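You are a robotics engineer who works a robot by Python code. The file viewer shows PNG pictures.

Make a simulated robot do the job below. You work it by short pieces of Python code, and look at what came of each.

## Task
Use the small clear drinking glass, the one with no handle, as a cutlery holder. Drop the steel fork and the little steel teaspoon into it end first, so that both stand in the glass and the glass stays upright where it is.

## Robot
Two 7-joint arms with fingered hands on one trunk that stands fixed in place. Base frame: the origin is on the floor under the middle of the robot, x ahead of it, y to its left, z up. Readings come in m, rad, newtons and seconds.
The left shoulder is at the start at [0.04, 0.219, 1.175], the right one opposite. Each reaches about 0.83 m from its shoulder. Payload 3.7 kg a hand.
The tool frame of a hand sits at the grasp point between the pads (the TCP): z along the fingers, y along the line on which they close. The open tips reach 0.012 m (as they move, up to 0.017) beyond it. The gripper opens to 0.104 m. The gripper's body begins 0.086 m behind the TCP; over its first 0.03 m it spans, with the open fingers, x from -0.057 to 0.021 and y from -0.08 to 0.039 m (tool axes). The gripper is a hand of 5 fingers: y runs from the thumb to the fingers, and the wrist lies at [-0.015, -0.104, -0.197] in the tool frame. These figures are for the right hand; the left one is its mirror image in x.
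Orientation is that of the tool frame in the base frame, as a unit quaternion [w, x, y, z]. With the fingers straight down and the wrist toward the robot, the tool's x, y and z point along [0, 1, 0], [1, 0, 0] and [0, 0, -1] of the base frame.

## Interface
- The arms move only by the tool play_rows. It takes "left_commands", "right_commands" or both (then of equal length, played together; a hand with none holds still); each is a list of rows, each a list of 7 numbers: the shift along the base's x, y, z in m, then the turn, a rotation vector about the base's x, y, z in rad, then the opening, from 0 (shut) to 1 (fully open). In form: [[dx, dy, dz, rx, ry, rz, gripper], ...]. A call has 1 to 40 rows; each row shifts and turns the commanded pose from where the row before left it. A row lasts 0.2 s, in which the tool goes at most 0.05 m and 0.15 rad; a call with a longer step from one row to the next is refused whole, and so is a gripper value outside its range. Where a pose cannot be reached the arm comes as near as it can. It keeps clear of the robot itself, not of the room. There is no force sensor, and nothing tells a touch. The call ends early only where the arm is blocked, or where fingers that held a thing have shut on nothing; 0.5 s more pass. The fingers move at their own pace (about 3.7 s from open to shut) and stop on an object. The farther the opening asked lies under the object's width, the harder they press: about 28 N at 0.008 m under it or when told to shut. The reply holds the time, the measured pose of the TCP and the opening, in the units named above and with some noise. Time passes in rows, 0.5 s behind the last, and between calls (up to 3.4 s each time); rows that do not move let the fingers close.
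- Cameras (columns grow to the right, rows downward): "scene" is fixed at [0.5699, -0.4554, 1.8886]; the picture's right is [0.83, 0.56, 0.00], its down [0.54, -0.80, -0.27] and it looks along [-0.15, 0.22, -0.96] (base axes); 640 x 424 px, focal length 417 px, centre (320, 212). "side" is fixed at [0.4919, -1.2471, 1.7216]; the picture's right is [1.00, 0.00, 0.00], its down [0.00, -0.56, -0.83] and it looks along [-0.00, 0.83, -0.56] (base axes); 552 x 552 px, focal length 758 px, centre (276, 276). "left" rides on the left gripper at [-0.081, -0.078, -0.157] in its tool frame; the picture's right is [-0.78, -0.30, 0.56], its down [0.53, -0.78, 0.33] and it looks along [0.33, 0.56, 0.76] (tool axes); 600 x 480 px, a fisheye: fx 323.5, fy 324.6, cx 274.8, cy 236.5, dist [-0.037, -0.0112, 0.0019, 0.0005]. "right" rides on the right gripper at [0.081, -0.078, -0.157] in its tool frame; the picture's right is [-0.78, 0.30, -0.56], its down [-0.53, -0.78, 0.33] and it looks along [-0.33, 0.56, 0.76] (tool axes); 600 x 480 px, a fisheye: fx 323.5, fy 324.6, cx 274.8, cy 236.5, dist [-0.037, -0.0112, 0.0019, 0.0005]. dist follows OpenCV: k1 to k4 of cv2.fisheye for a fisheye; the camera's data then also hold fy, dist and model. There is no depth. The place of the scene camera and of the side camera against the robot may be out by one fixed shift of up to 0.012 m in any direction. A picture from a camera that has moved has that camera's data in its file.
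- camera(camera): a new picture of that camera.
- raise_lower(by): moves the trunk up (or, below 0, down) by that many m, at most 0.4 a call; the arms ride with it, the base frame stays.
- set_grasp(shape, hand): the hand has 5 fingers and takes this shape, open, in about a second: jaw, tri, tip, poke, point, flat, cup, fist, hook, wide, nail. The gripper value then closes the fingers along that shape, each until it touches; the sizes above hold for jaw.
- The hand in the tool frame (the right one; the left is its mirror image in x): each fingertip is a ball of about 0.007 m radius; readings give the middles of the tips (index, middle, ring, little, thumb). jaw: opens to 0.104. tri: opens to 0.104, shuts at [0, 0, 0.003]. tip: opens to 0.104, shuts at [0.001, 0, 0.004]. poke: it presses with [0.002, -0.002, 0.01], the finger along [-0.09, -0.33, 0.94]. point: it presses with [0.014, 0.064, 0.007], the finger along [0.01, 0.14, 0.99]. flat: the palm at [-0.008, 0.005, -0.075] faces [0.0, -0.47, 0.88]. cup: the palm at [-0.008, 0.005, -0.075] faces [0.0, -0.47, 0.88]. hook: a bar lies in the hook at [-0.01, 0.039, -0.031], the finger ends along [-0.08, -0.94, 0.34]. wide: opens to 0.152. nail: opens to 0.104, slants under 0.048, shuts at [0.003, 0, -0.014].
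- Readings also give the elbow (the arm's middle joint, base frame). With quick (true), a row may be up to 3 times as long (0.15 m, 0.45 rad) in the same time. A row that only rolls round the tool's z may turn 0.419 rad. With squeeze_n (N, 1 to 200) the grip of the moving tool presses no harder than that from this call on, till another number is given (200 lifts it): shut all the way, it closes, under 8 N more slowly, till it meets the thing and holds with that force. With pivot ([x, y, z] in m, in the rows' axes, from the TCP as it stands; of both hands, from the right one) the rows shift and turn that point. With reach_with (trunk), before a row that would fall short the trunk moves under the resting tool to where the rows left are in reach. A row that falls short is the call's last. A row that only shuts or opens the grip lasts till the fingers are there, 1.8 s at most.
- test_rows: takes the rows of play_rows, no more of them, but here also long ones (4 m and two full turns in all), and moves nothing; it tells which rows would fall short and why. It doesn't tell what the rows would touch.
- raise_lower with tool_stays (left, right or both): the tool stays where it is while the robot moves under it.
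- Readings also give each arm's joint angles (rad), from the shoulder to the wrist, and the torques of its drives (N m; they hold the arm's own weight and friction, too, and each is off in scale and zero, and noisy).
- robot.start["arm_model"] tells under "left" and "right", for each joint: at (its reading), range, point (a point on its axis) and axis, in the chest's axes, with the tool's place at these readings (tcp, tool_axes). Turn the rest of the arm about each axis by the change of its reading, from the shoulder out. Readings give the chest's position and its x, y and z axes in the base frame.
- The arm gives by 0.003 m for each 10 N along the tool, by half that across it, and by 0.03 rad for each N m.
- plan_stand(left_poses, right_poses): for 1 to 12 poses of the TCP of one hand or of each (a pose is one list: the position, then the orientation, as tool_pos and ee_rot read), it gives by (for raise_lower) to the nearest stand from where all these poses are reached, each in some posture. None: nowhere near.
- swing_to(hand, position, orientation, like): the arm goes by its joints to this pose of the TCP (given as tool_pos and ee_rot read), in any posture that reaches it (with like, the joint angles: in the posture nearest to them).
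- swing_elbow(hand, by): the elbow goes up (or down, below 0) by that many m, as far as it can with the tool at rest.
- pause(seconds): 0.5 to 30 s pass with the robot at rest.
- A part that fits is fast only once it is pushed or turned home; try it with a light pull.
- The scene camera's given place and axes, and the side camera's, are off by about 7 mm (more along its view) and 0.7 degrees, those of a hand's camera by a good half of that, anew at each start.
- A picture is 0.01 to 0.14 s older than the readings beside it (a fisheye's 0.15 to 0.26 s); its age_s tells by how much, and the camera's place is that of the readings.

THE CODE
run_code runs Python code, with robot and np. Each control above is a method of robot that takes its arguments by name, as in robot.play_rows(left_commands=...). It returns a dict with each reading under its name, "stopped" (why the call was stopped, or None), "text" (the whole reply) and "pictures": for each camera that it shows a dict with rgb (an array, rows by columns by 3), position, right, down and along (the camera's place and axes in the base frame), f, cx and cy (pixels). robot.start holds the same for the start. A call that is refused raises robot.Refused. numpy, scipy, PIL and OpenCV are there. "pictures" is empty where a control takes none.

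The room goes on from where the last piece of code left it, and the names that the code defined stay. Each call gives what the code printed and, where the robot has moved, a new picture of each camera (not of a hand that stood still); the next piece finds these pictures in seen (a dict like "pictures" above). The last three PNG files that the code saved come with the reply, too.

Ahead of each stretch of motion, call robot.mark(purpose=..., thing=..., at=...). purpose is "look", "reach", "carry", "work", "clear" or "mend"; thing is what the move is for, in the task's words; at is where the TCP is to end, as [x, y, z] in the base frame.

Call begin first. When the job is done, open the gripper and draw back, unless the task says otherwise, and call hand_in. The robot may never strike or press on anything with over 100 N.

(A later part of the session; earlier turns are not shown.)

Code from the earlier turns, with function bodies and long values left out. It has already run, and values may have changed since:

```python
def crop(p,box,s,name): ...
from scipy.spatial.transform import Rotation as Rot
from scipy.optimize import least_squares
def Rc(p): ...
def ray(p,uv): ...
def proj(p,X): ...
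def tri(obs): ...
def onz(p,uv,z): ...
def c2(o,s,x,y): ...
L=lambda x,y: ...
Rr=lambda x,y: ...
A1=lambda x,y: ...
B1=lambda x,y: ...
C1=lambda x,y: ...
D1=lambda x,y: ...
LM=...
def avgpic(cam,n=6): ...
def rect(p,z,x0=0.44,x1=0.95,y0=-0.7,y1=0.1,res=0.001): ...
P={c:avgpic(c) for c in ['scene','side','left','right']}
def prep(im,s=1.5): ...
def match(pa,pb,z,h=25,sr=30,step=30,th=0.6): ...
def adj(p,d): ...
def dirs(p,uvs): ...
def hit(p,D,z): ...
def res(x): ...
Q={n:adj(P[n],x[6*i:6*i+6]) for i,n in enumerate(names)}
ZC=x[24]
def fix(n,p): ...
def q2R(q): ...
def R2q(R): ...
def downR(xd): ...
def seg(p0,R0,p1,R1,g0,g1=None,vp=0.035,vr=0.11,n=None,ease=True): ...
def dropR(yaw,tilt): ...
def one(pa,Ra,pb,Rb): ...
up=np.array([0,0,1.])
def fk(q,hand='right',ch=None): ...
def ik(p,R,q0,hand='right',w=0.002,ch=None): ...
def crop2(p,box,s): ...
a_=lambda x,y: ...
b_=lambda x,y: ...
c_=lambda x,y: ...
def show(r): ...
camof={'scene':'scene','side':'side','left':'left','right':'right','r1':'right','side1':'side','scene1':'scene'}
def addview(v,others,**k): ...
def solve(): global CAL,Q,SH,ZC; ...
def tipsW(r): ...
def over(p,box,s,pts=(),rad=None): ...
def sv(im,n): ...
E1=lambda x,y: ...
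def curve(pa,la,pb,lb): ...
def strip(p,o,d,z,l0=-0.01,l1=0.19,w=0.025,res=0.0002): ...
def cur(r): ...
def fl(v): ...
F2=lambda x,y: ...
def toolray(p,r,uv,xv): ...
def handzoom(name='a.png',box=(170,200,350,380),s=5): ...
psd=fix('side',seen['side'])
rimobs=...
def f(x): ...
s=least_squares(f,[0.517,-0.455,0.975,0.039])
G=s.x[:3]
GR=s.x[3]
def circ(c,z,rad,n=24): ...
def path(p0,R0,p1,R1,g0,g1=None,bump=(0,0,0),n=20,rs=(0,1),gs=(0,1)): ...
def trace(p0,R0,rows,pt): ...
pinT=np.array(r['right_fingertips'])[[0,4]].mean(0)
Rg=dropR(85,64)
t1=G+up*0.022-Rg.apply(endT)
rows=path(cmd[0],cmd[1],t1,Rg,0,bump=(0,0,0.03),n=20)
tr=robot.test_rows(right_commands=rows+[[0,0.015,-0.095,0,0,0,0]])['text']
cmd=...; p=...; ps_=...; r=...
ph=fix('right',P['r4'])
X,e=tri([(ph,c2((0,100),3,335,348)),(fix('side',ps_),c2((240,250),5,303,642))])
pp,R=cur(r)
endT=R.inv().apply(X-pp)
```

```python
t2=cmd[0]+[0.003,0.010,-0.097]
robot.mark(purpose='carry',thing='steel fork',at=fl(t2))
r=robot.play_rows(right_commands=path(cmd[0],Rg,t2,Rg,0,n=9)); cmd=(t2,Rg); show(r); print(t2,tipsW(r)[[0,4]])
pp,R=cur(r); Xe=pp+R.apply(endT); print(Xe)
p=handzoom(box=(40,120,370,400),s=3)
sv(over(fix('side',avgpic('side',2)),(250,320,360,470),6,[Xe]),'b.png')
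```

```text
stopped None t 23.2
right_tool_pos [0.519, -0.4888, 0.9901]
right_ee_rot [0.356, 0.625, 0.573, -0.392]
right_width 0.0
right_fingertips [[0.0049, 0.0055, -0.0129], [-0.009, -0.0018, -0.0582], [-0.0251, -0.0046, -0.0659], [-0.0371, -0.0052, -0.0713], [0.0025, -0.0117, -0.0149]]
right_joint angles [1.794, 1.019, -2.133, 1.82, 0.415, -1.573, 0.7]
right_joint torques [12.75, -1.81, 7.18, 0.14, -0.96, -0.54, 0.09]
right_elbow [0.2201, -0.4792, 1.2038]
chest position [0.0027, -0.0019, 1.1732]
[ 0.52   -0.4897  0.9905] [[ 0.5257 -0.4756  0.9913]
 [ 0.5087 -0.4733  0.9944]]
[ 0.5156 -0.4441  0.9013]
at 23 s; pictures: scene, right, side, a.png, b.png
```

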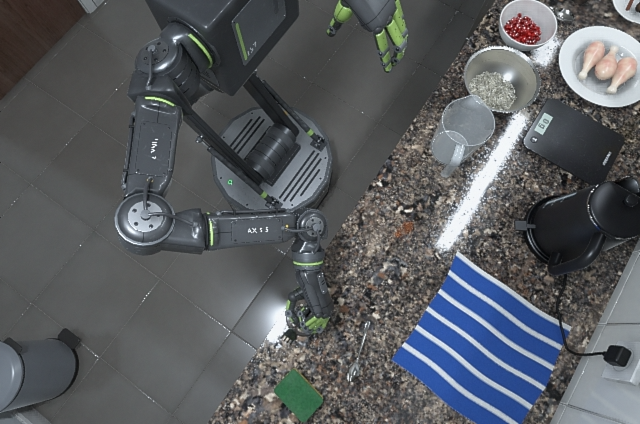

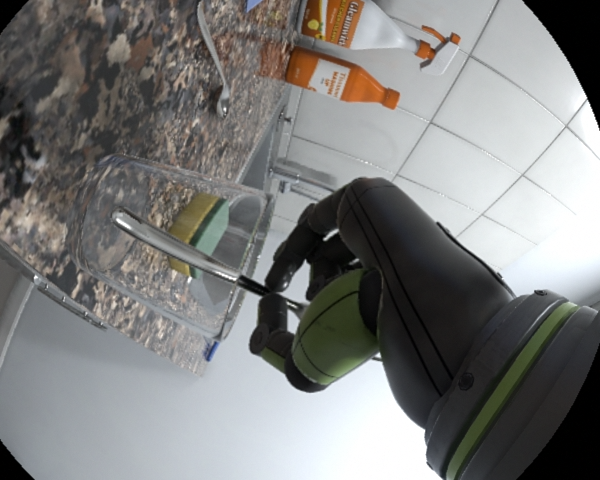

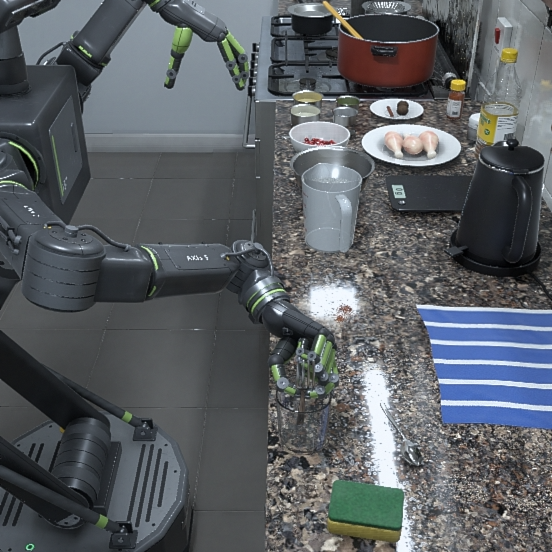

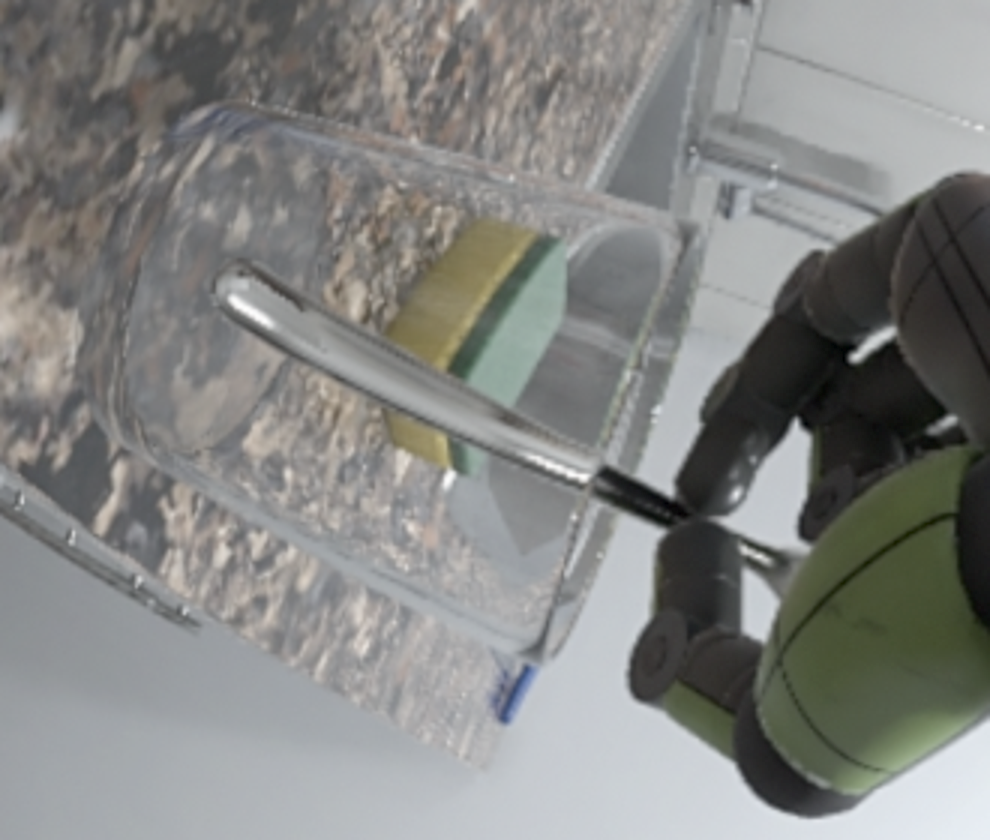

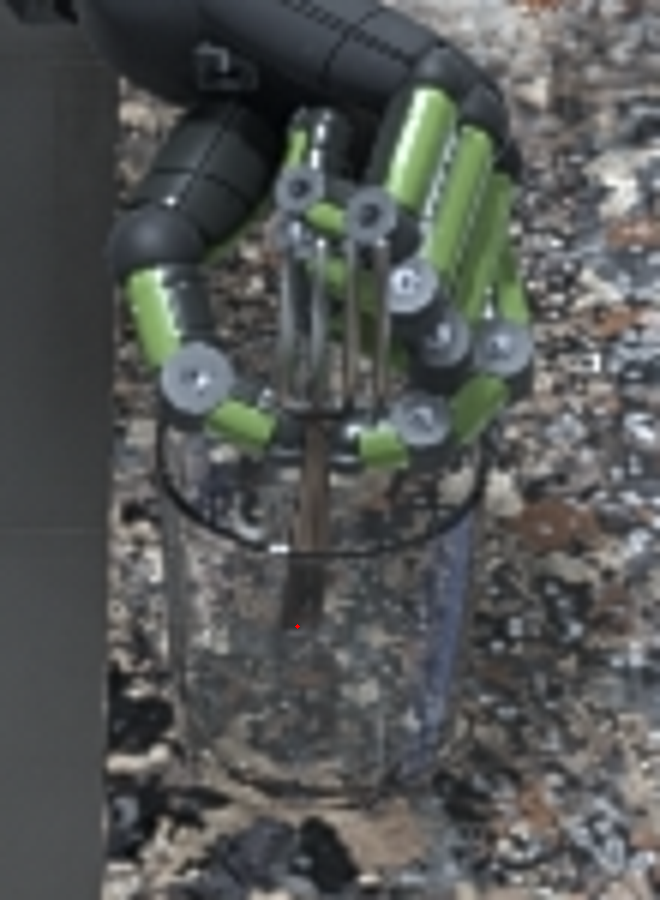

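```python
P['r5']=avgpic('right',4); camof['r5']='right'
robot.mark(purpose='clear',thing='steel fork',at=fl(cmd[0]))
r=robot.play_rows(right_commands=[[0,0,0,0,0,0,0.18]]); show(r)
p=handzoom(box=(40,120,370,400),s=3)
sv(crop2(avgpic('side',2),(250,320,360,470),6),'b.png')
sv(np.hstack([crop2(P['r4'],(70,0,170,110),6),crop2(P['r5'],(170,0,270,110+0),6)]),'c.png')
```

```text
stopped None t 24.5
right_tool_pos [0.5194, -0.4888, 0.9906]
right_ee_rot [0.357, 0.626, 0.573, -0.391]
right_width 0.0188
right_fingertips [[0.0031, 0.0169, -0.012], [-0.0093, -0.0041, -0.0474], [-0.0249, -0.0065, -0.059], [-0.036, -0.0082, -0.0635], [0.0035, -0.0179, -0.0147]]
right_joint angles [1.794, 1.018, -2.131, 1.817, 0.415, -1.571, 0.7]
right_joint torques [12.07, -2.29, 6.84, -0.3, -0.97, -0.42, 0.11]
right_elbow [0.2201, -0.4792, 1.2038]
chest position [0.0025, -0.0018, 1.1736]
at 25 s; pictures: scene, right, side, a.png, b.png, c.png
```

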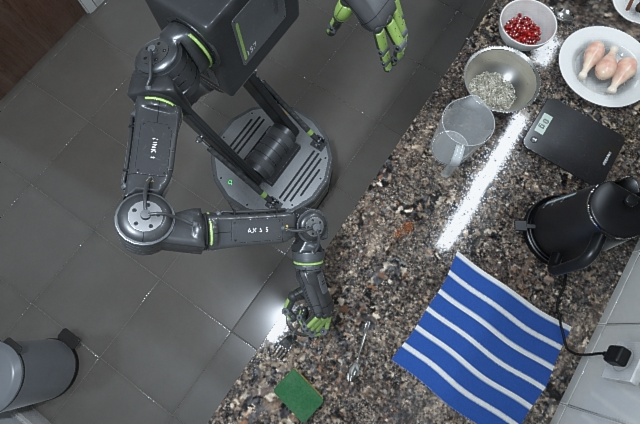

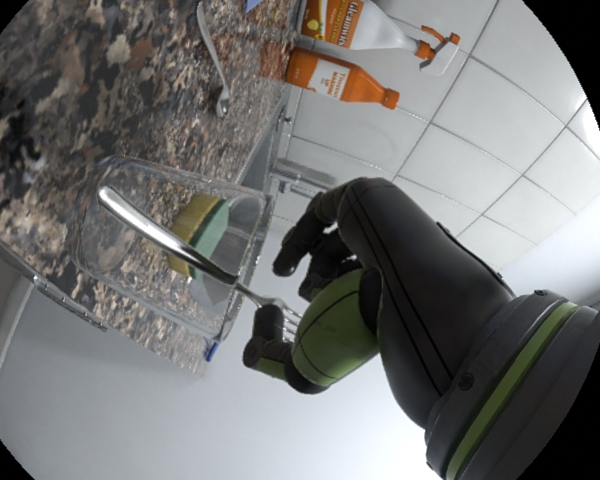

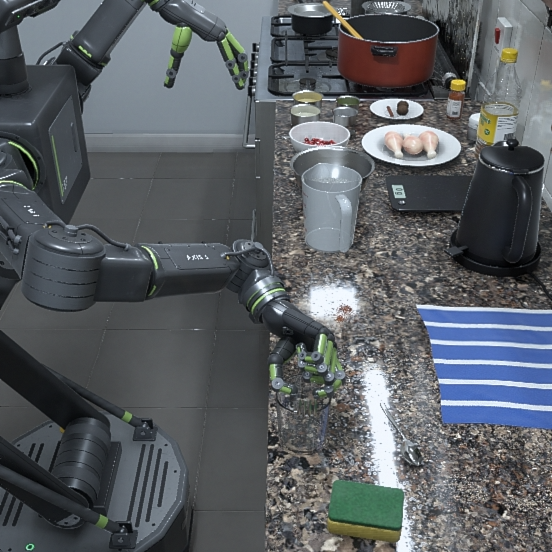

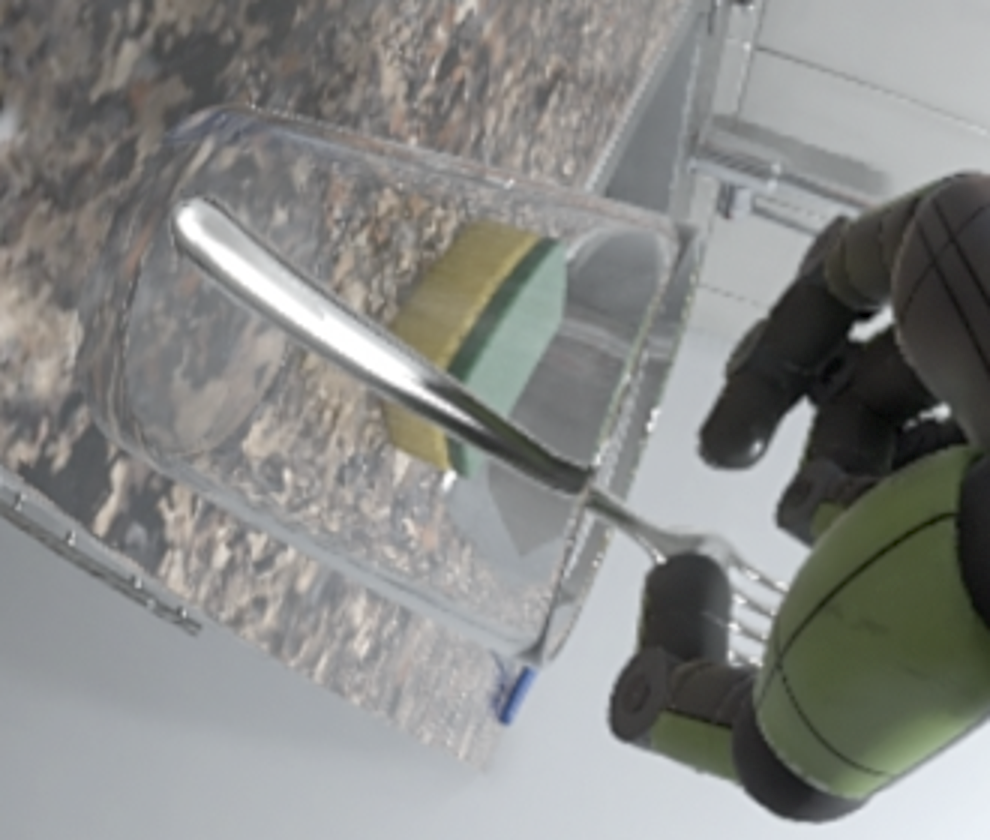

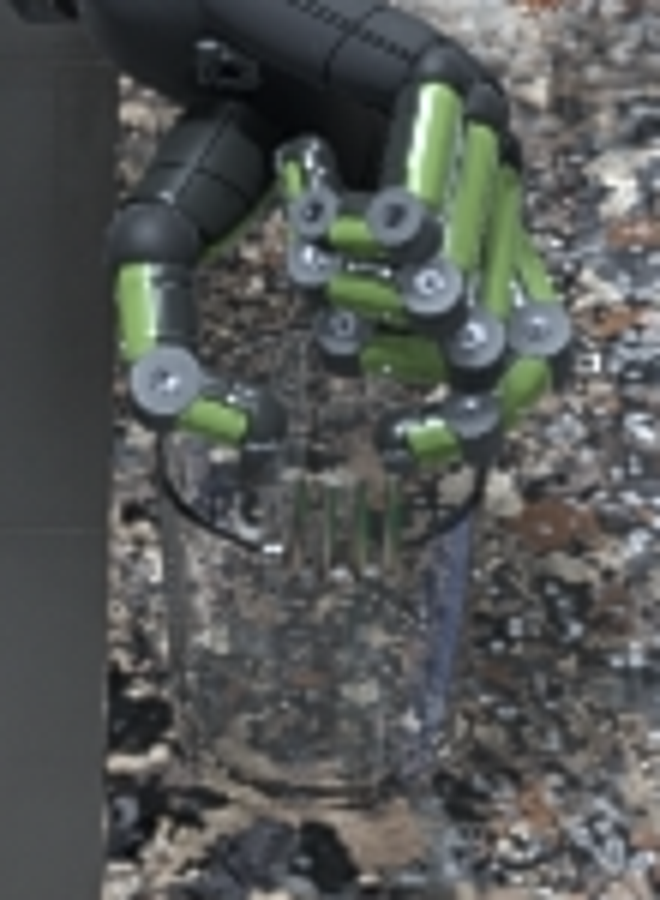

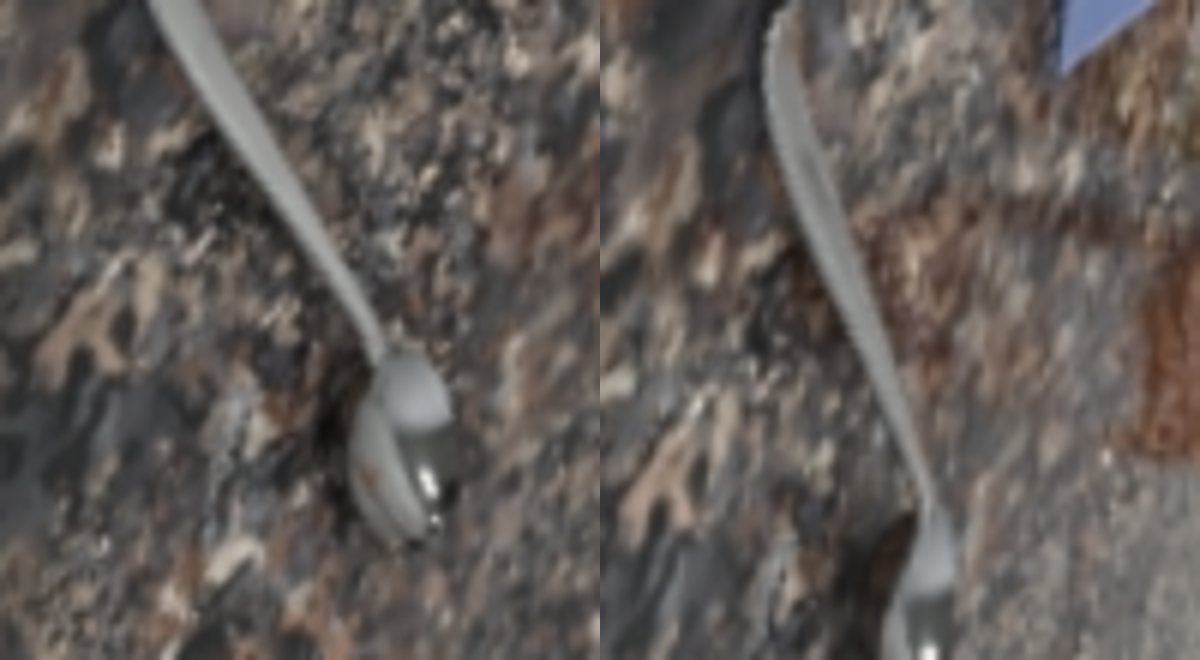

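```python
r6=r
addview('r4',['scene','left','side'],step=20); 
solve()
l4=[c2((70,0),6,*a) for a in [(178,10),(220,90),(260,155),(300,220),(335,272),(360,310),(378,352)]]
l5=[c2((170,0),6,a-600,b) for a,b in [(795,5),(783,70),(800,150),(830,235),(862,320),(890,395),(915,460),(932,505)]]
lsc=[A1(*a) for a in [(692,278),(678,325),(658,400),(640,460),(622,520),(607,572),(590,630)]]
for v,l in (('r4',l4),('r5',l5)):
    c=curve(Q[v],l,Q['scene'],lsc); print(v); print(np.c_[c,c[:,2]-ZC])
for k in ['spoon_end','spoon_neck','spoon_tip']: print(k,*tri([(Q[c],uv) for c,uv in LM[k]]))
se=tri([(Q[c],uv) for c,uv in LM['spoon_end']])[0][:2]; sn=tri([(Q[c],uv) for c,uv in LM['spoon_neck']])[0][:2]; sdv=(se-sn)/np.linalg.norm(se-sn)
sv(np.vstack([strip(Q[v],se,-sdv,ZC+0.011,l1=0.15) for v in ['r4','scene','side','left']]),'a.png')
pS=fix('scene',avgpic('scene',3)); pD=fix('side',avgpic('side',3)); pH=fix('right',avgpic('right',3))
sv(crop2(pS,(260,290,340,370),10),'b.png')
print('fork foot',onz(pH,c2((40,120),3,178,208),0.898))
```

```text
r4 scene 62
r4 left 161
r4 side 60
[[-0.001  -0.0044  0.0007 -0.0028 -0.0033  0.0044]
 [ 0.0006  0.0039 -0.0014 -0.0053 -0.0049 -0.0026]
 [-0.0006 -0.0001 -0.0004 -0.0023  0.0004 -0.004 ]
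 [ 0.0029 -0.0013  0.0011  0.0003  0.0009  0.0002]] [ 0.8858 -0.0042  0.0005 -0.0032] [[-0.0003 -0.0002 -0.0001 -0.0012  0.0017  0.0003]
 [ 0.0004  0.0006  0.0008  0.0002 -0.0015  0.0008]
 [ 0.0002 -0.0004 -0.0005  0.0007 -0.0015  0.0005]
 [-0.0002 -0.0002 -0.0002  0.0004  0.0016 -0.0016]
 [ 0.      0.      0.      0.      0.      0.    ]] sd z 0.0005633793264239546
r4
[[ 0.6481 -0.3961  0.8874  0.0016]
 [ 0.6529 -0.4123  0.8886  0.0028]
 [ 0.6566 -0.4257  0.8912  0.0054]
 [ 0.6599 -0.4393  0.8942  0.0084]
 [ 0.6626 -0.4503  0.8972  0.0114]
 [ 0.6646 -0.4585  0.8994  0.0136]
 [ 0.6675 -0.4685  0.8992  0.0134]]
r5
[[ 0.6441 -0.3824  0.8896  0.0038]
 [ 0.6472 -0.3926  0.8866  0.0008]
 [ 0.651  -0.4052  0.887   0.0012]
 [ 0.655  -0.4191  0.8892  0.0034]
 [ 0.6584 -0.4332  0.8922  0.0064]
 [ 0.6616 -0.4464  0.895   0.0092]
 [ 0.6647 -0.4586  0.8976  0.0118]
 [ 0.6675 -0.4678  0.8992  0.0134]]
spoon_end [ 0.6441 -0.3834  0.8884] [[-0.1, 0.4], [-0.7, 0.1], [-0.3, -0.1], [-0.1, -0.2]]
spoon_neck [ 0.6686 -0.4718  0.8998] [[0.1, -0.4], [0.4, 0.2], [0.2, -0.1]]
spoon_tip [ 0.6789 -0.5169  0.8943] [[0.5, 0.4], [-1.8, 0.5], [-0.4, -0.4]]
fork foot [ 0.5182 -0.4247  0.898 ]
at 25 s; pictures: a.png, b.png
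```

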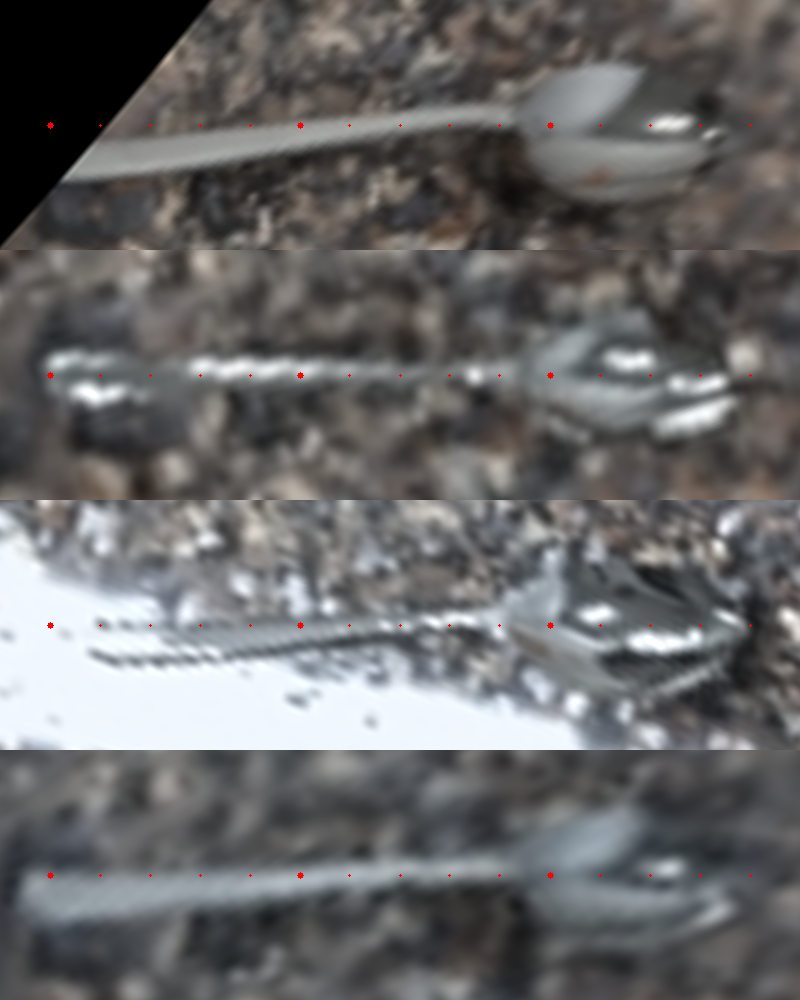

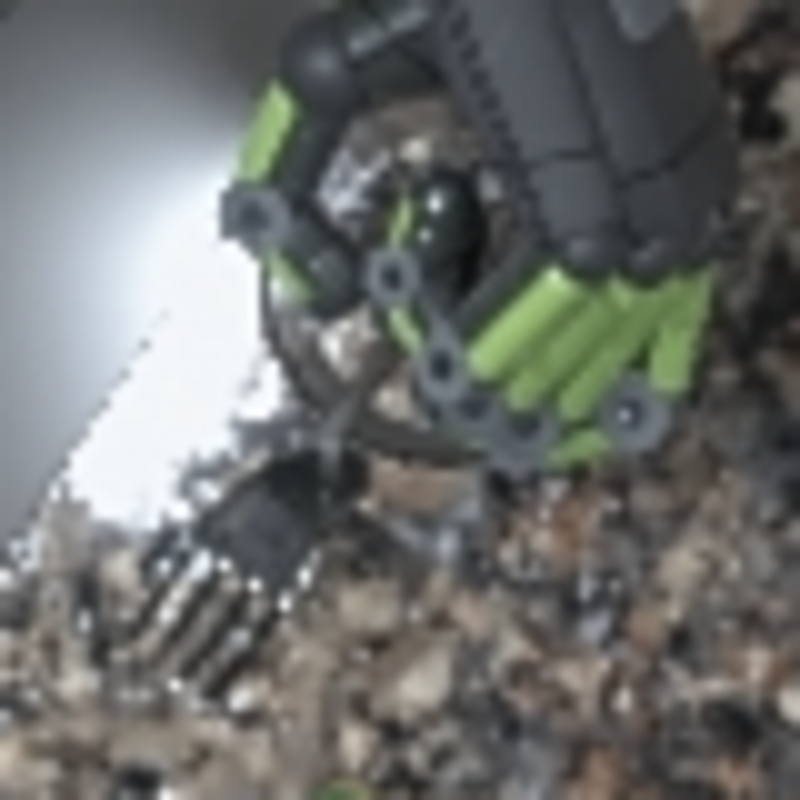

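View /workdir/runs/start0/b.png

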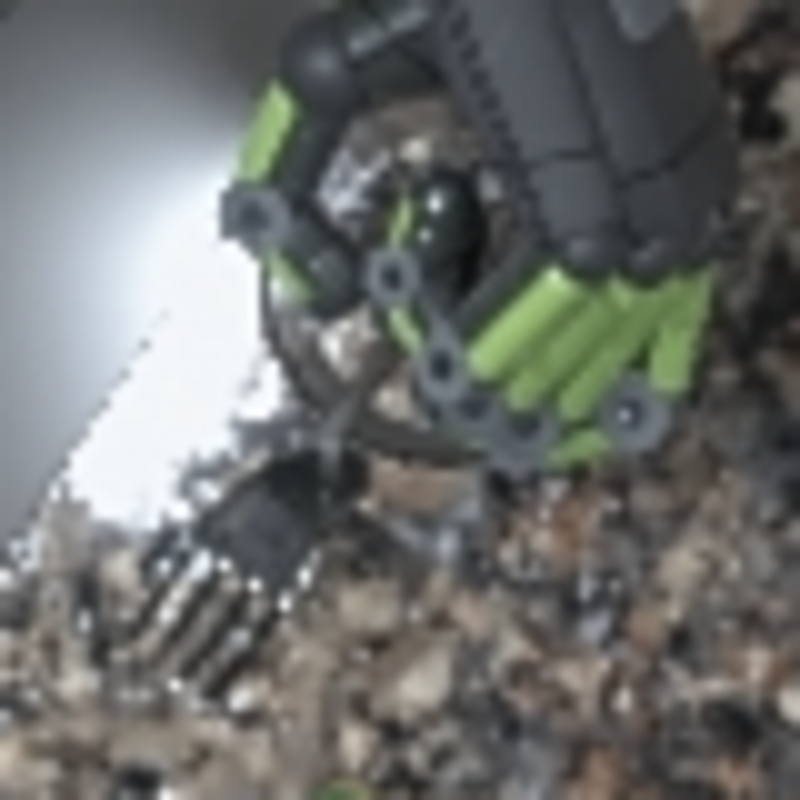

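```python
ftip,e=tri([(pS,c2((260,290),10,160,680)),(pD,c2((250,320),6,345,480))]); print(ftip,e)
ffoot=np.array([0.518,-0.428,0.897])
OB=np.array(circ(G,G[2],GR)+[ffoot+(ftip-ffoot)*t for t in np.linspace(.5,1,12)]+[ftip+[0.012,0,0],ftip-[0.012,0,0]])
def dseg(a,b,Pts):
    t=np.clip((Pts-a)@(b-a)/((b-a)@(b-a)+1e-12),0,1); return np.linalg.norm(Pts-(a+np.outer(t,b-a)),axis=1).min()
def clear(p,R,q,OB=OB):
    pts=fk(q)[2]; W=lambda v:p+R.apply(v)
    return dict(fore=dseg(pts[4],pts[5],OB)-0.045,wrist=dseg(pts[5],pts[5],OB)-0.055,palm=dseg(pts[6],W([-0.015,0.01,-0.08]),OB)-0.042,
      cam=dseg(W([0.085,-0.085,-0.167]),W([0,-0.1,-0.17]),OB)-0.022,thumb=min(dseg(W([0.003,-0.017,-0.014]),W([0.003,-0.044,-0.029]),OB)-0.01,dseg(W([0.003,-0.044,-0.029]),W([0.008,-0.04,-0.09]),OB)-0.014),
      index=dseg(W([0.003,0.017,-0.014]),W([0.006,0.045,-0.025]),OB)-0.009,curl=dseg(W([-0.01,0.015,-0.04]),W([-0.04,0.01,-0.045]),OB)-0.025)
def sim(p,R,q,rows,OB=OB):
    p=np.array(p); q=np.array(q); out=[]
    for a in rows:
        p=p+a[:3]; R=Rot.from_rotvec(a[3:6])*R; q,e=ik(p,R,q); out.append(clear(p,R,q,OB))
    return {k:(round(min(o[k] for o in out),3),int(np.argmin([o[k] for o in out]))) for k in out[0]},q,e
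gs=np.array([0.6643,-0.4575,0.898]); TM=np.array([0.0035,-0.001,-0.0145])
for lean in (0,-8,-12):
    Rs8=downR(sdv)*Rot.from_rotvec([0,np.radians(lean),0])
    t3=gs+up*0.025-Rs8.apply(TM)
    rows=path(cmd[0],cmd[1],t3,Rs8,0.18,0.15,bump=(0.01,0.04,0.065),n=20,rs=(0.05,0.95))
    allr=rows+[[0,0,-0.025,0,0,0,0.15]]
    print(lean,sim(*cmd,r['right_joint angles'],allr)); print(robot.test_rows(right_commands=allr)['text'])
print(trace(*cmd,rows,TM))
```

```text
[ 0.5215 -0.5489  1.0508] [[-0.1, -0.1], [0.3, 0.0]]
0 ({'fore': (np.float64(0.019), 20), 'wrist': (np.float64(0.011), 20), 'palm': (np.float64(0.022), 0), 'cam': (np.float64(0.048), 20), 'thumb': (np.float64(0.011), 0), 'index': (np.float64(0.011), 0), 'curl': (np.float64(0.021), 0)}, array([ 1.3674,  0.6434, -1.4305,  0.3307,  1.9385, -0.9118, -0.769 ]), np.float64(2.549065374177663e-05))
every row is in reach
right fingertips at the last pose, as now bent (base frame): [[0.682, -0.453, 0.897], [0.665, -0.47, 0.932], [0.666, -0.487, 0.943], [0.668, -0.497, 0.947], [0.648, -0.463, 0.899]]
-8 ({'fore': (np.float64(0.036), 20), 'wrist': (np.float64(0.028), 20), 'palm': (np.float64(0.022), 0), 'cam': (np.float64(0.048), 20), 'thumb': (np.float64(0.011), 0), 'index': (np.float64(0.011), 0), 'curl': (np.float64(0.021), 0)}, array([ 1.3887,  0.7658, -1.5622,  0.6487,  1.7698, -0.7556, -0.5285]), np.float64(5.603778136253403e-06))
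every row is in reach
right fingertips at the last pose, as now bent (base frame): [[0.682, -0.454, 0.897], [0.664, -0.466, 0.933], [0.665, -0.48, 0.947], [0.666, -0.491, 0.952], [0.648, -0.463, 0.899]]
-12 ({'fore': (np.float64(0.044), 20), 'wrist': (np.float64(0.037), 20), 'palm': (np.float64(0.022), 0), 'cam': (np.float64(0.045), 20), 'thumb': (np.float64(0.011), 0), 'index': (np.float64(0.011), 0), 'curl': (np.float64(0.021), 0)}, array([ 1.408 ,  0.7949, -1.6207,  0.7449,  1.667 , -0.7017, -0.4197]), np.float64(3.0275970775134374e-06))
every row is in reach
right fingertips at the last pose, as now bent (base frame): [[0.682, -0.454, 0.897], [0.663, -0.464, 0.934], [0.664, -0.477, 0.948], [0.665, -0.487, 0.954], [0.648, -0.463, 0.899]]
[[ 0.5216 -0.4738  0.9949]
 [ 0.5253 -0.4702  0.9983]
 [ 0.5313 -0.4645  1.0037]
 [ 0.5395 -0.4572  1.0107]
 [ 0.5498 -0.449   1.018 ]
 [ 0.5609 -0.4412  1.024 ]
 [ 0.5716 -0.4349  1.0276]
 [ 0.582  -0.4301  1.0288]
 [ 0.5921 -0.4268  1.0278]
 [ 0.6018 -0.425   1.0243]
 [ 0.6112 -0.4246  1.0185]
 [ 0.6203 -0.4258  1.0104]
 [ 0.629  -0.4284  0.9999]
 [ 0.6374 -0.4325  0.987 ]
 [ 0.6455 -0.438   0.9718]
 [ 0.6525 -0.4442  0.956 ]
 [ 0.6577 -0.4499  0.9425]
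 [ 0.6614 -0.454   0.9319]
 [ 0.6636 -0.4566  0.9253]
 [ 0.6643 -0.4575  0.923 ]]
at 25 s; pictures: scene, side
```

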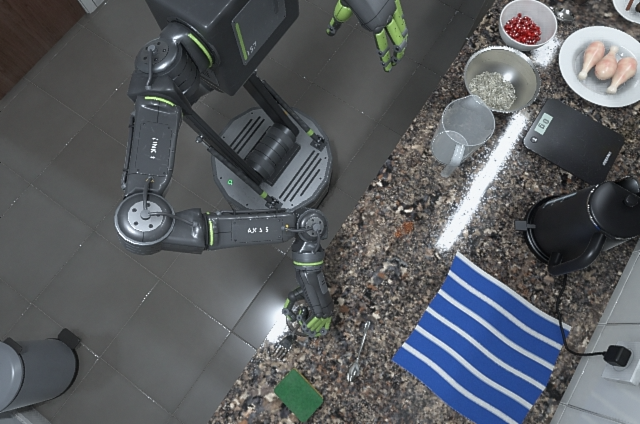

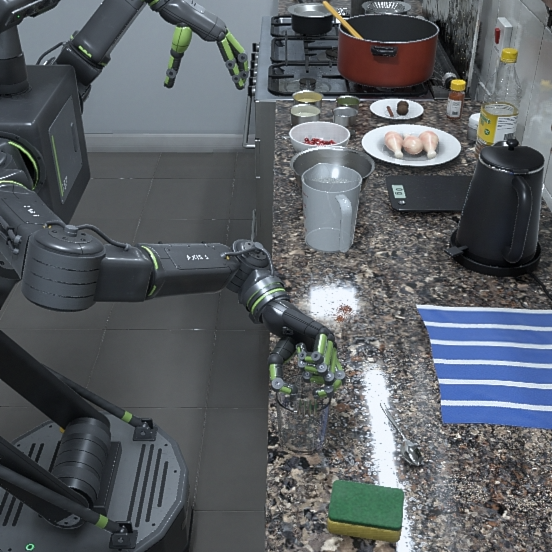

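```python
Rs8=downR(sdv)*Rot.from_rotvec([0,np.radians(-10),0])
t3=gs+up*0.025-Rs8.apply(TM)
rows=path(cmd[0],cmd[1],t3,Rs8,0.18,0.18,bump=(0.0,0.04,0.065),n=18,rs=(0.05,0.95))
robot.mark(purpose='reach',thing='steel teaspoon',at=fl(gs-Rs8.apply(TM)))
r=robot.play_rows(right_commands=rows); cmd=(t3,Rs8); show(r); print(t3)
r7=r;P['r7']=avgpic('right',4);camof['r7']='right'
T=tipsW(r); print(T[[0,4]],T[[0,4]].mean(0))
sv(over(fix('right',P['r7']),(130,200,350,380),5,list(T[[0,4]])+[gs],0.007),'a.png')
```

```text
stopped None t 28.5
right_tool_pos [0.6672, -0.4626, 0.9091]
right_ee_rot [0.068, 0.604, 0.793, -0.053]
right_width 0.0188
right_fingertips [[0.0031, 0.0169, -0.012], [-0.0085, -0.0039, -0.0471], [-0.0254, -0.007, -0.0565], [-0.0368, -0.0079, -0.0622], [0.0035, -0.0179, -0.0147]]
right_joint angles [1.473, 0.82, -1.642, 0.78, 1.7, -0.761, -0.407]
right_joint torques [15.8, 1.49, 5.2, 0.43, -0.05, 0.86, 0.15]
right_elbow [0.2724, -0.4374, 1.1525]
chest position [0.0036, -0.0022, 1.1741]
[ 0.6669 -0.463   0.9093]
[[ 0.6822 -0.4532  0.9204]
 [ 0.6484 -0.4616  0.923 ]] [ 0.6653 -0.4574  0.9217]
at 29 s; pictures: scene, right, side, a.png
```

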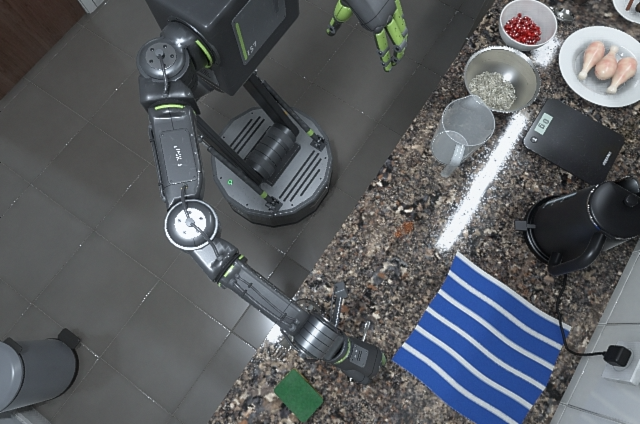

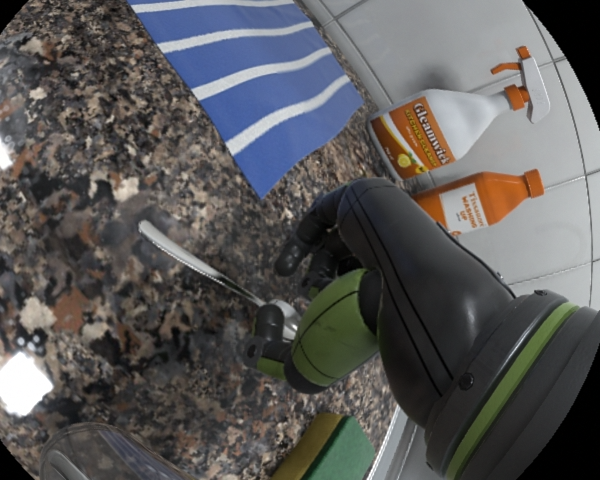

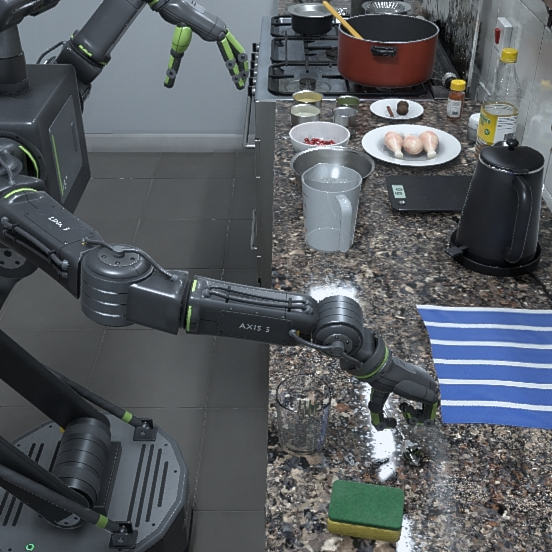

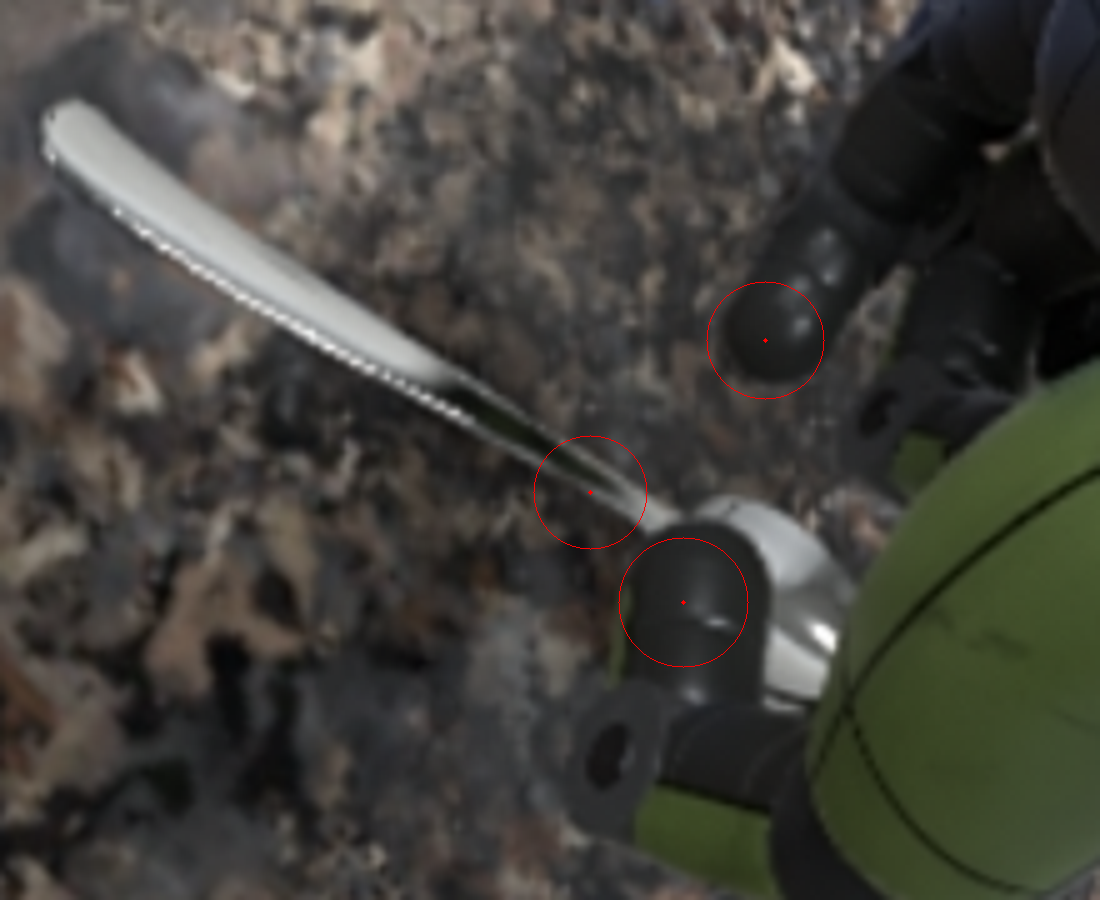

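```python
addview('r7',['scene','r4','left'],step=20)
solve()
H7=lambda x,y:c2((130,200),5,x,y)
l7=[H7(*a) for a in [(45,115),(150,210),(300,305),(450,392),(520,437),(590,480),(650,516)]]
for v,l in (('scene',lsc),('r4',l4),('r5',l5)):
    c=curve(Q['r7'],l7,Q[v],l); print(v); print(np.c_[c,np.linalg.norm(c[:,:2]-se,axis=1),c[:,2]-ZC])
pD=fix('side',avgpic('side',3))
sv(over(pD,(265,340,445,480),6,list(T[[0,4]])+[gs,ftip],0.007),'a.png')
```

```text
r7 scene 80
r7 r4 32
r7 left 96
[[-0.0011 -0.0047  0.0005 -0.0028 -0.0035  0.0035]
 [ 0.0011  0.004  -0.0019 -0.0053 -0.0057 -0.0032]
 [-0.0006 -0.0001 -0.0008 -0.0028  0.0001 -0.0047]
 [ 0.003  -0.001   0.0005  0.0009  0.0006 -0.0003]] [ 0.8858 -0.0038  0.0004 -0.0029] [[-0.0003 -0.0003  0.0002 -0.0012  0.0016  0.0001]
 [ 0.0002  0.0005  0.001  -0.0001 -0.0016  0.0006]
 [-0.0001 -0.0005 -0.0003  0.0005 -0.0017  0.0003]
 [-0.0001 -0.0004  0.0003  0.0007  0.0019 -0.001 ]
 [-0.      0.     -0.      0.     -0.      0.    ]
 [ 0.0004  0.0006 -0.0013  0.0004 -0.0001  0.    ]] sd z 0.0005351140895909818
scene
[[ 0.6442 -0.3819  0.8894  0.0016  0.0036]
 [ 0.6492 -0.3982  0.8854  0.0156 -0.0004]
 [ 0.655  -0.4182  0.8886  0.0364  0.0028]
 [ 0.6596 -0.4372  0.895   0.0559  0.0092]
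 [ 0.6621 -0.4471  0.8966  0.0662  0.0108]
 [ 0.6647 -0.4572  0.8984  0.0766  0.0126]
 [ 0.6672 -0.4662  0.8998  0.0859  0.014 ]]
r4
[[ 0.6374 -0.3818  0.9036  0.0069  0.0178]
 [ 0.6469 -0.3977  0.89    0.0146  0.0042]
 [ 0.654  -0.4177  0.8906  0.0357  0.0048]
 [ 0.6611 -0.4381  0.8924  0.0572  0.0066]
 [ 0.6624 -0.4473  0.8962  0.0664  0.0104]
 [ 0.664  -0.4566  0.8996  0.0758  0.0138]
 [ 0.6681 -0.467   0.8984  0.0869  0.0126]]
r5
[[ 0.6441 -0.3819  0.8896  0.0016  0.0038]
 [ 0.6484 -0.3981  0.887   0.0152  0.0012]
 [ 0.6549 -0.4181  0.8888  0.0363  0.003 ]
 [ 0.6614 -0.4382  0.892   0.0574  0.0062]
 [ 0.6636 -0.4481  0.8942  0.0676  0.0084]
 [ 0.666  -0.4582  0.8964  0.0779  0.0106]
 [ 0.6681 -0.467   0.8984  0.0869  0.0126]]
at 29 s; pictures: a.png
```

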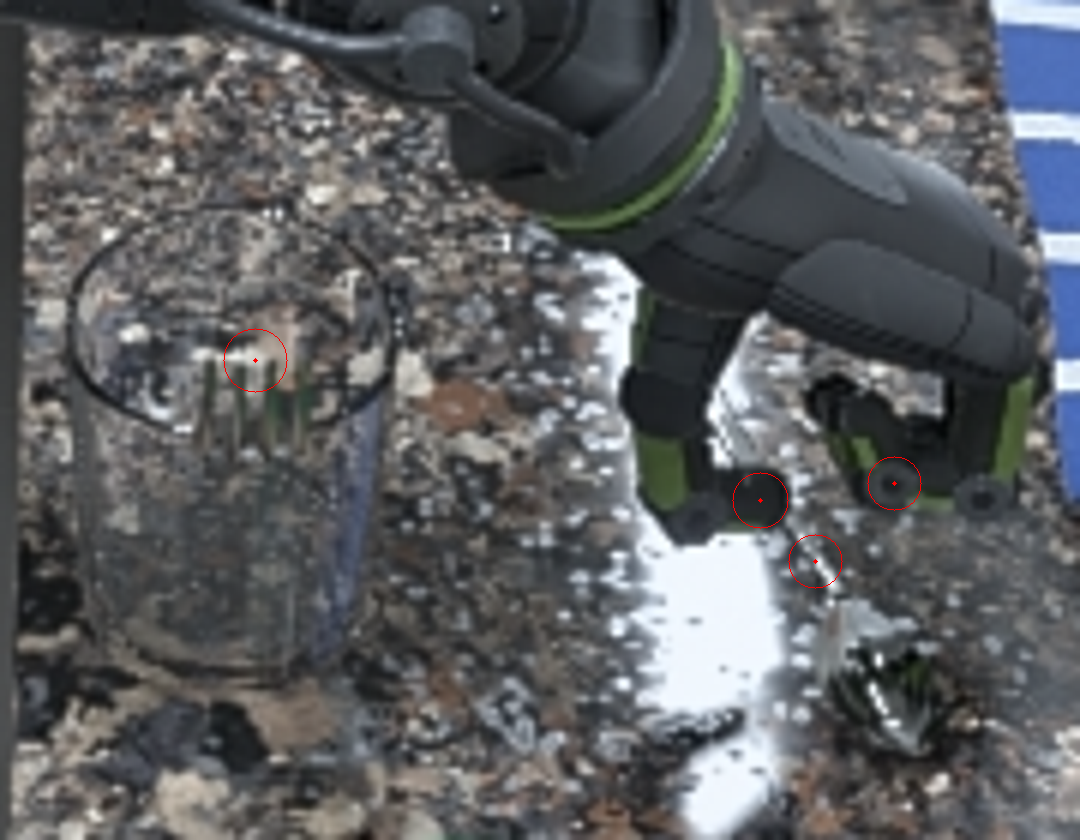

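```python
gs=np.array([0.6650,-0.4574,0.8983]); TM=np.array([0.0035,-0.002,-0.0148])
t4=gs-Rs8.apply(TM); print(t4-cmd[0])
r=robot.play_rows(right_commands=seg(cmd[0],Rs8,t4,Rs8,0.18,0.14,n=4)); cmd=(t4,Rs8); show(r); print(t4,tipsW(r)[[0,4]])
r=robot.play_rows(right_commands=[[0,0,0,0,0,0,0.0]],squeeze_n=6); show(r); print(tipsW(r)[[0,4]])
p=handzoom(box=(120,190,350,380),s=4)
sv(crop2(avgpic('side',2),(265,340,445,480),6),'b.png')
```

```text
[ 0.0017  0.0003 -0.025 ]
stopped None t 29.8
right_tool_pos [0.6672, -0.4625, 0.8838]
right_ee_rot [0.069, 0.603, 0.793, -0.053]
right_width 0.0143
right_fingertips [[0.0029, 0.013, -0.0146], [-0.0097, -0.0039, -0.0496], [-0.0251, -0.0067, -0.057], [-0.0365, -0.0082, -0.0637], [0.003, -0.0132, -0.0168]]
right_joint angles [1.417, 0.791, -1.618, 0.726, 1.716, -0.724, -0.447]
right_joint torques [16.19, 1.75, 5.05, 0.53, 0.0, 0.77, 0.11]
right_elbow [0.2743, -0.4316, 1.1393]
chest position [0.0035, -0.0022, 1.1741]
[ 0.6685 -0.4627  0.8843] [[ 0.6783 -0.4538  0.8977]
 [ 0.6529 -0.4604  0.8998]]
stopped None t 31.1
right_tool_pos [0.6681, -0.4625, 0.8843]
right_ee_rot [0.069, 0.603, 0.793, -0.053]
right_width 0.0012
right_fingertips [[0.0054, 0.0057, -0.0142], [-0.0083, -0.0042, -0.0519], [-0.0259, -0.007, -0.0596], [-0.0364, -0.007, -0.0661], [0.0029, -0.0106, -0.0156]]
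right_joint angles [1.417, 0.791, -1.618, 0.726, 1.716, -0.724, -0.445]
right_joint torques [15.83, 1.59, 4.92, 0.67, 0.05, 0.53, 0.12]
right_elbow [0.2743, -0.4316, 1.1393]
chest position [0.0034, -0.0021, 1.1741]
[[ 0.6715 -0.4535  0.8973]
 [ 0.6564 -0.46    0.8992]]
at 31 s; pictures: scene, right, side, a.png, b.png
```

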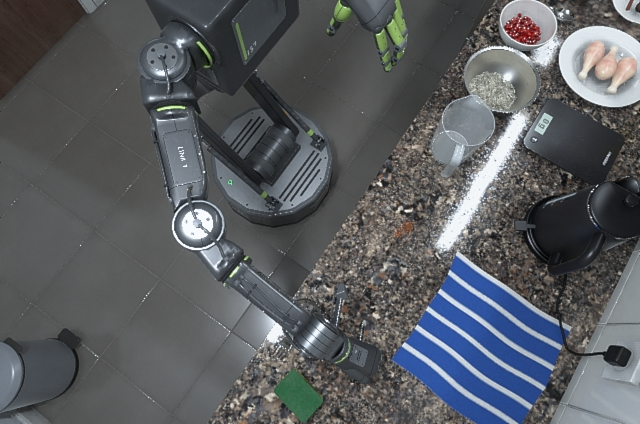

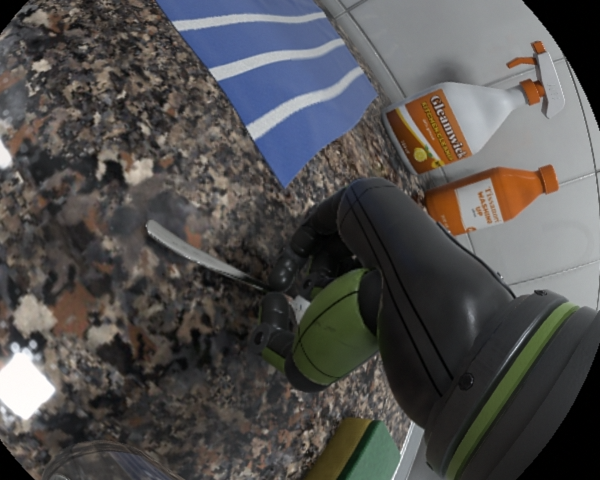

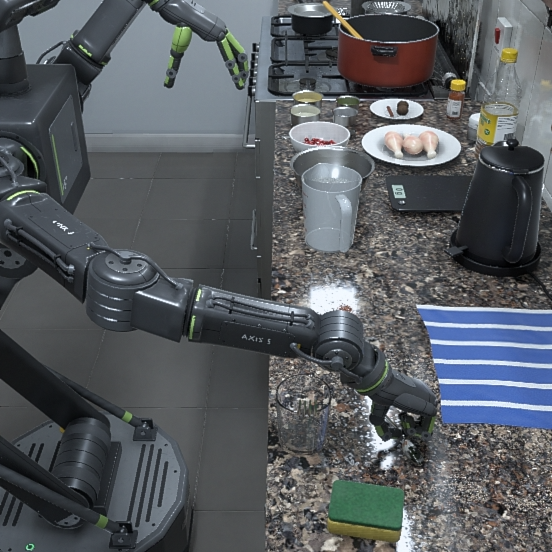

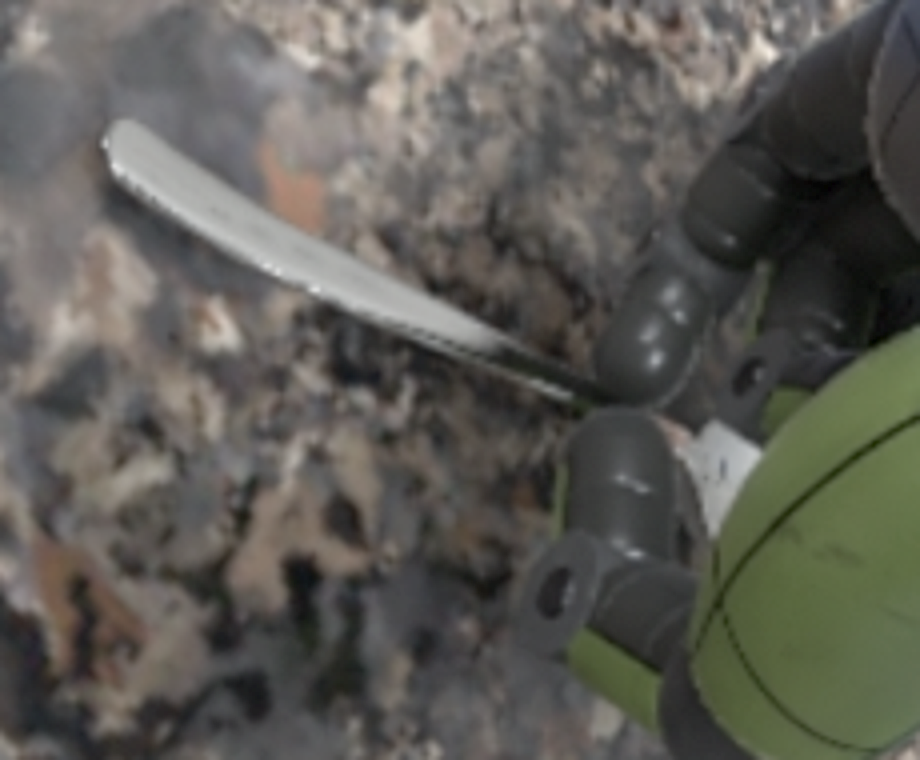

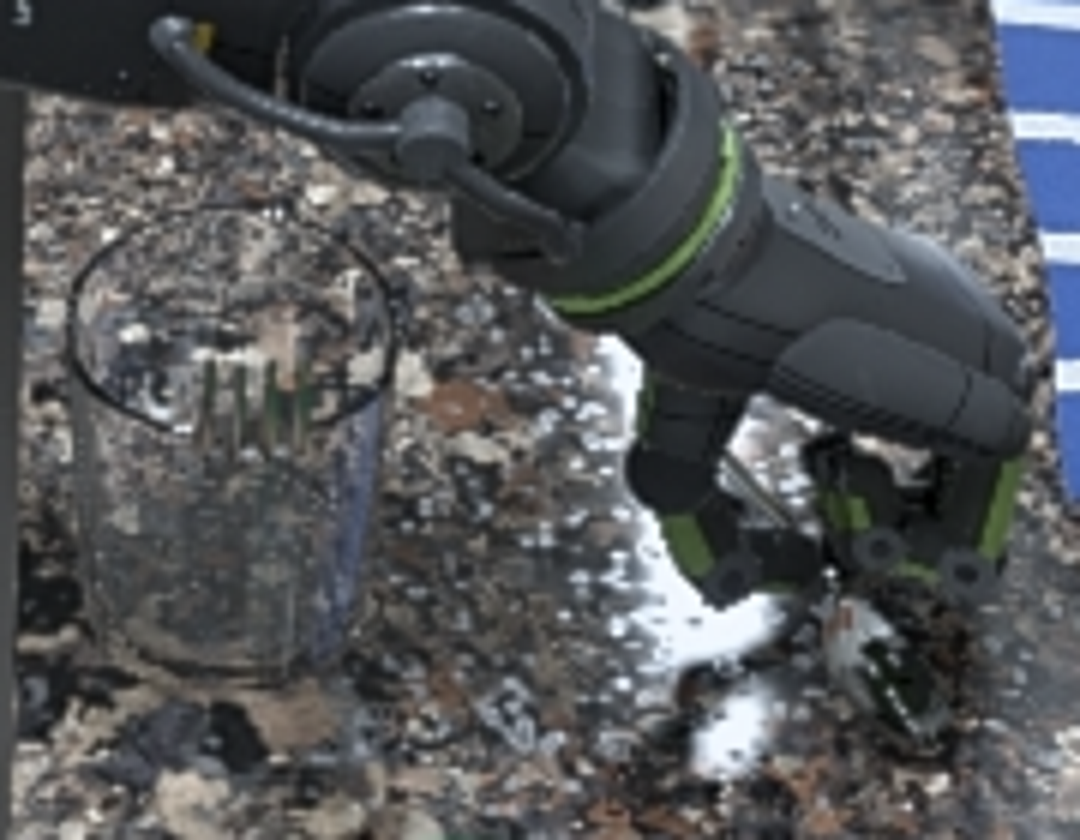

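```python
robot.mark(purpose='carry',thing='steel teaspoon',at=fl(G+[0.01,-0.025,0.015]))
rows=[[0,0,dz,0,0,0,0] for dz in (0.005,0.008,0.008,0.008,0.008)]
r=robot.play_rows(right_commands=rows); cmd=(cmd[0]+up*0.037,Rs8); show(r); print(tipsW(r)[[0,4]])
p=handzoom(box=(120,190,350,380),s=4)
pD=fix('side',avgpic('side',2)); pS=fix('scene',avgpic('scene',2))
sv(crop2(pD,(340,340,460,470),7),'b.png')
sv(crop2(pS,(330,300,400,390),10),'c.png')
```

```text
stopped None t 32.6
right_tool_pos [0.668, -0.4622, 0.9213]
right_ee_rot [0.069, 0.603, 0.793, -0.053]
right_width 0.0007
right_fingertips [[0.0035, 0.0052, -0.0144], [-0.0079, -0.0029, -0.0559], [-0.0251, -0.0054, -0.0633], [-0.0361, -0.0063, -0.0698], [0.003, -0.009, -0.0165]]
right_joint angles [1.504, 0.82, -1.663, 0.78, 1.712, -0.777, -0.403]
right_joint torques [15.74, 0.12, 5.77, -0.29, 0.1, 0.74, 0.02]
right_elbow [0.271, -0.4372, 1.1591]
chest position [0.0035, -0.0021, 1.1745]
[[ 0.6714 -0.4551  0.9349]
 [ 0.6578 -0.459   0.937 ]]
at 33 s; pictures: scene, right, side, a.png, b.png, c.png
```

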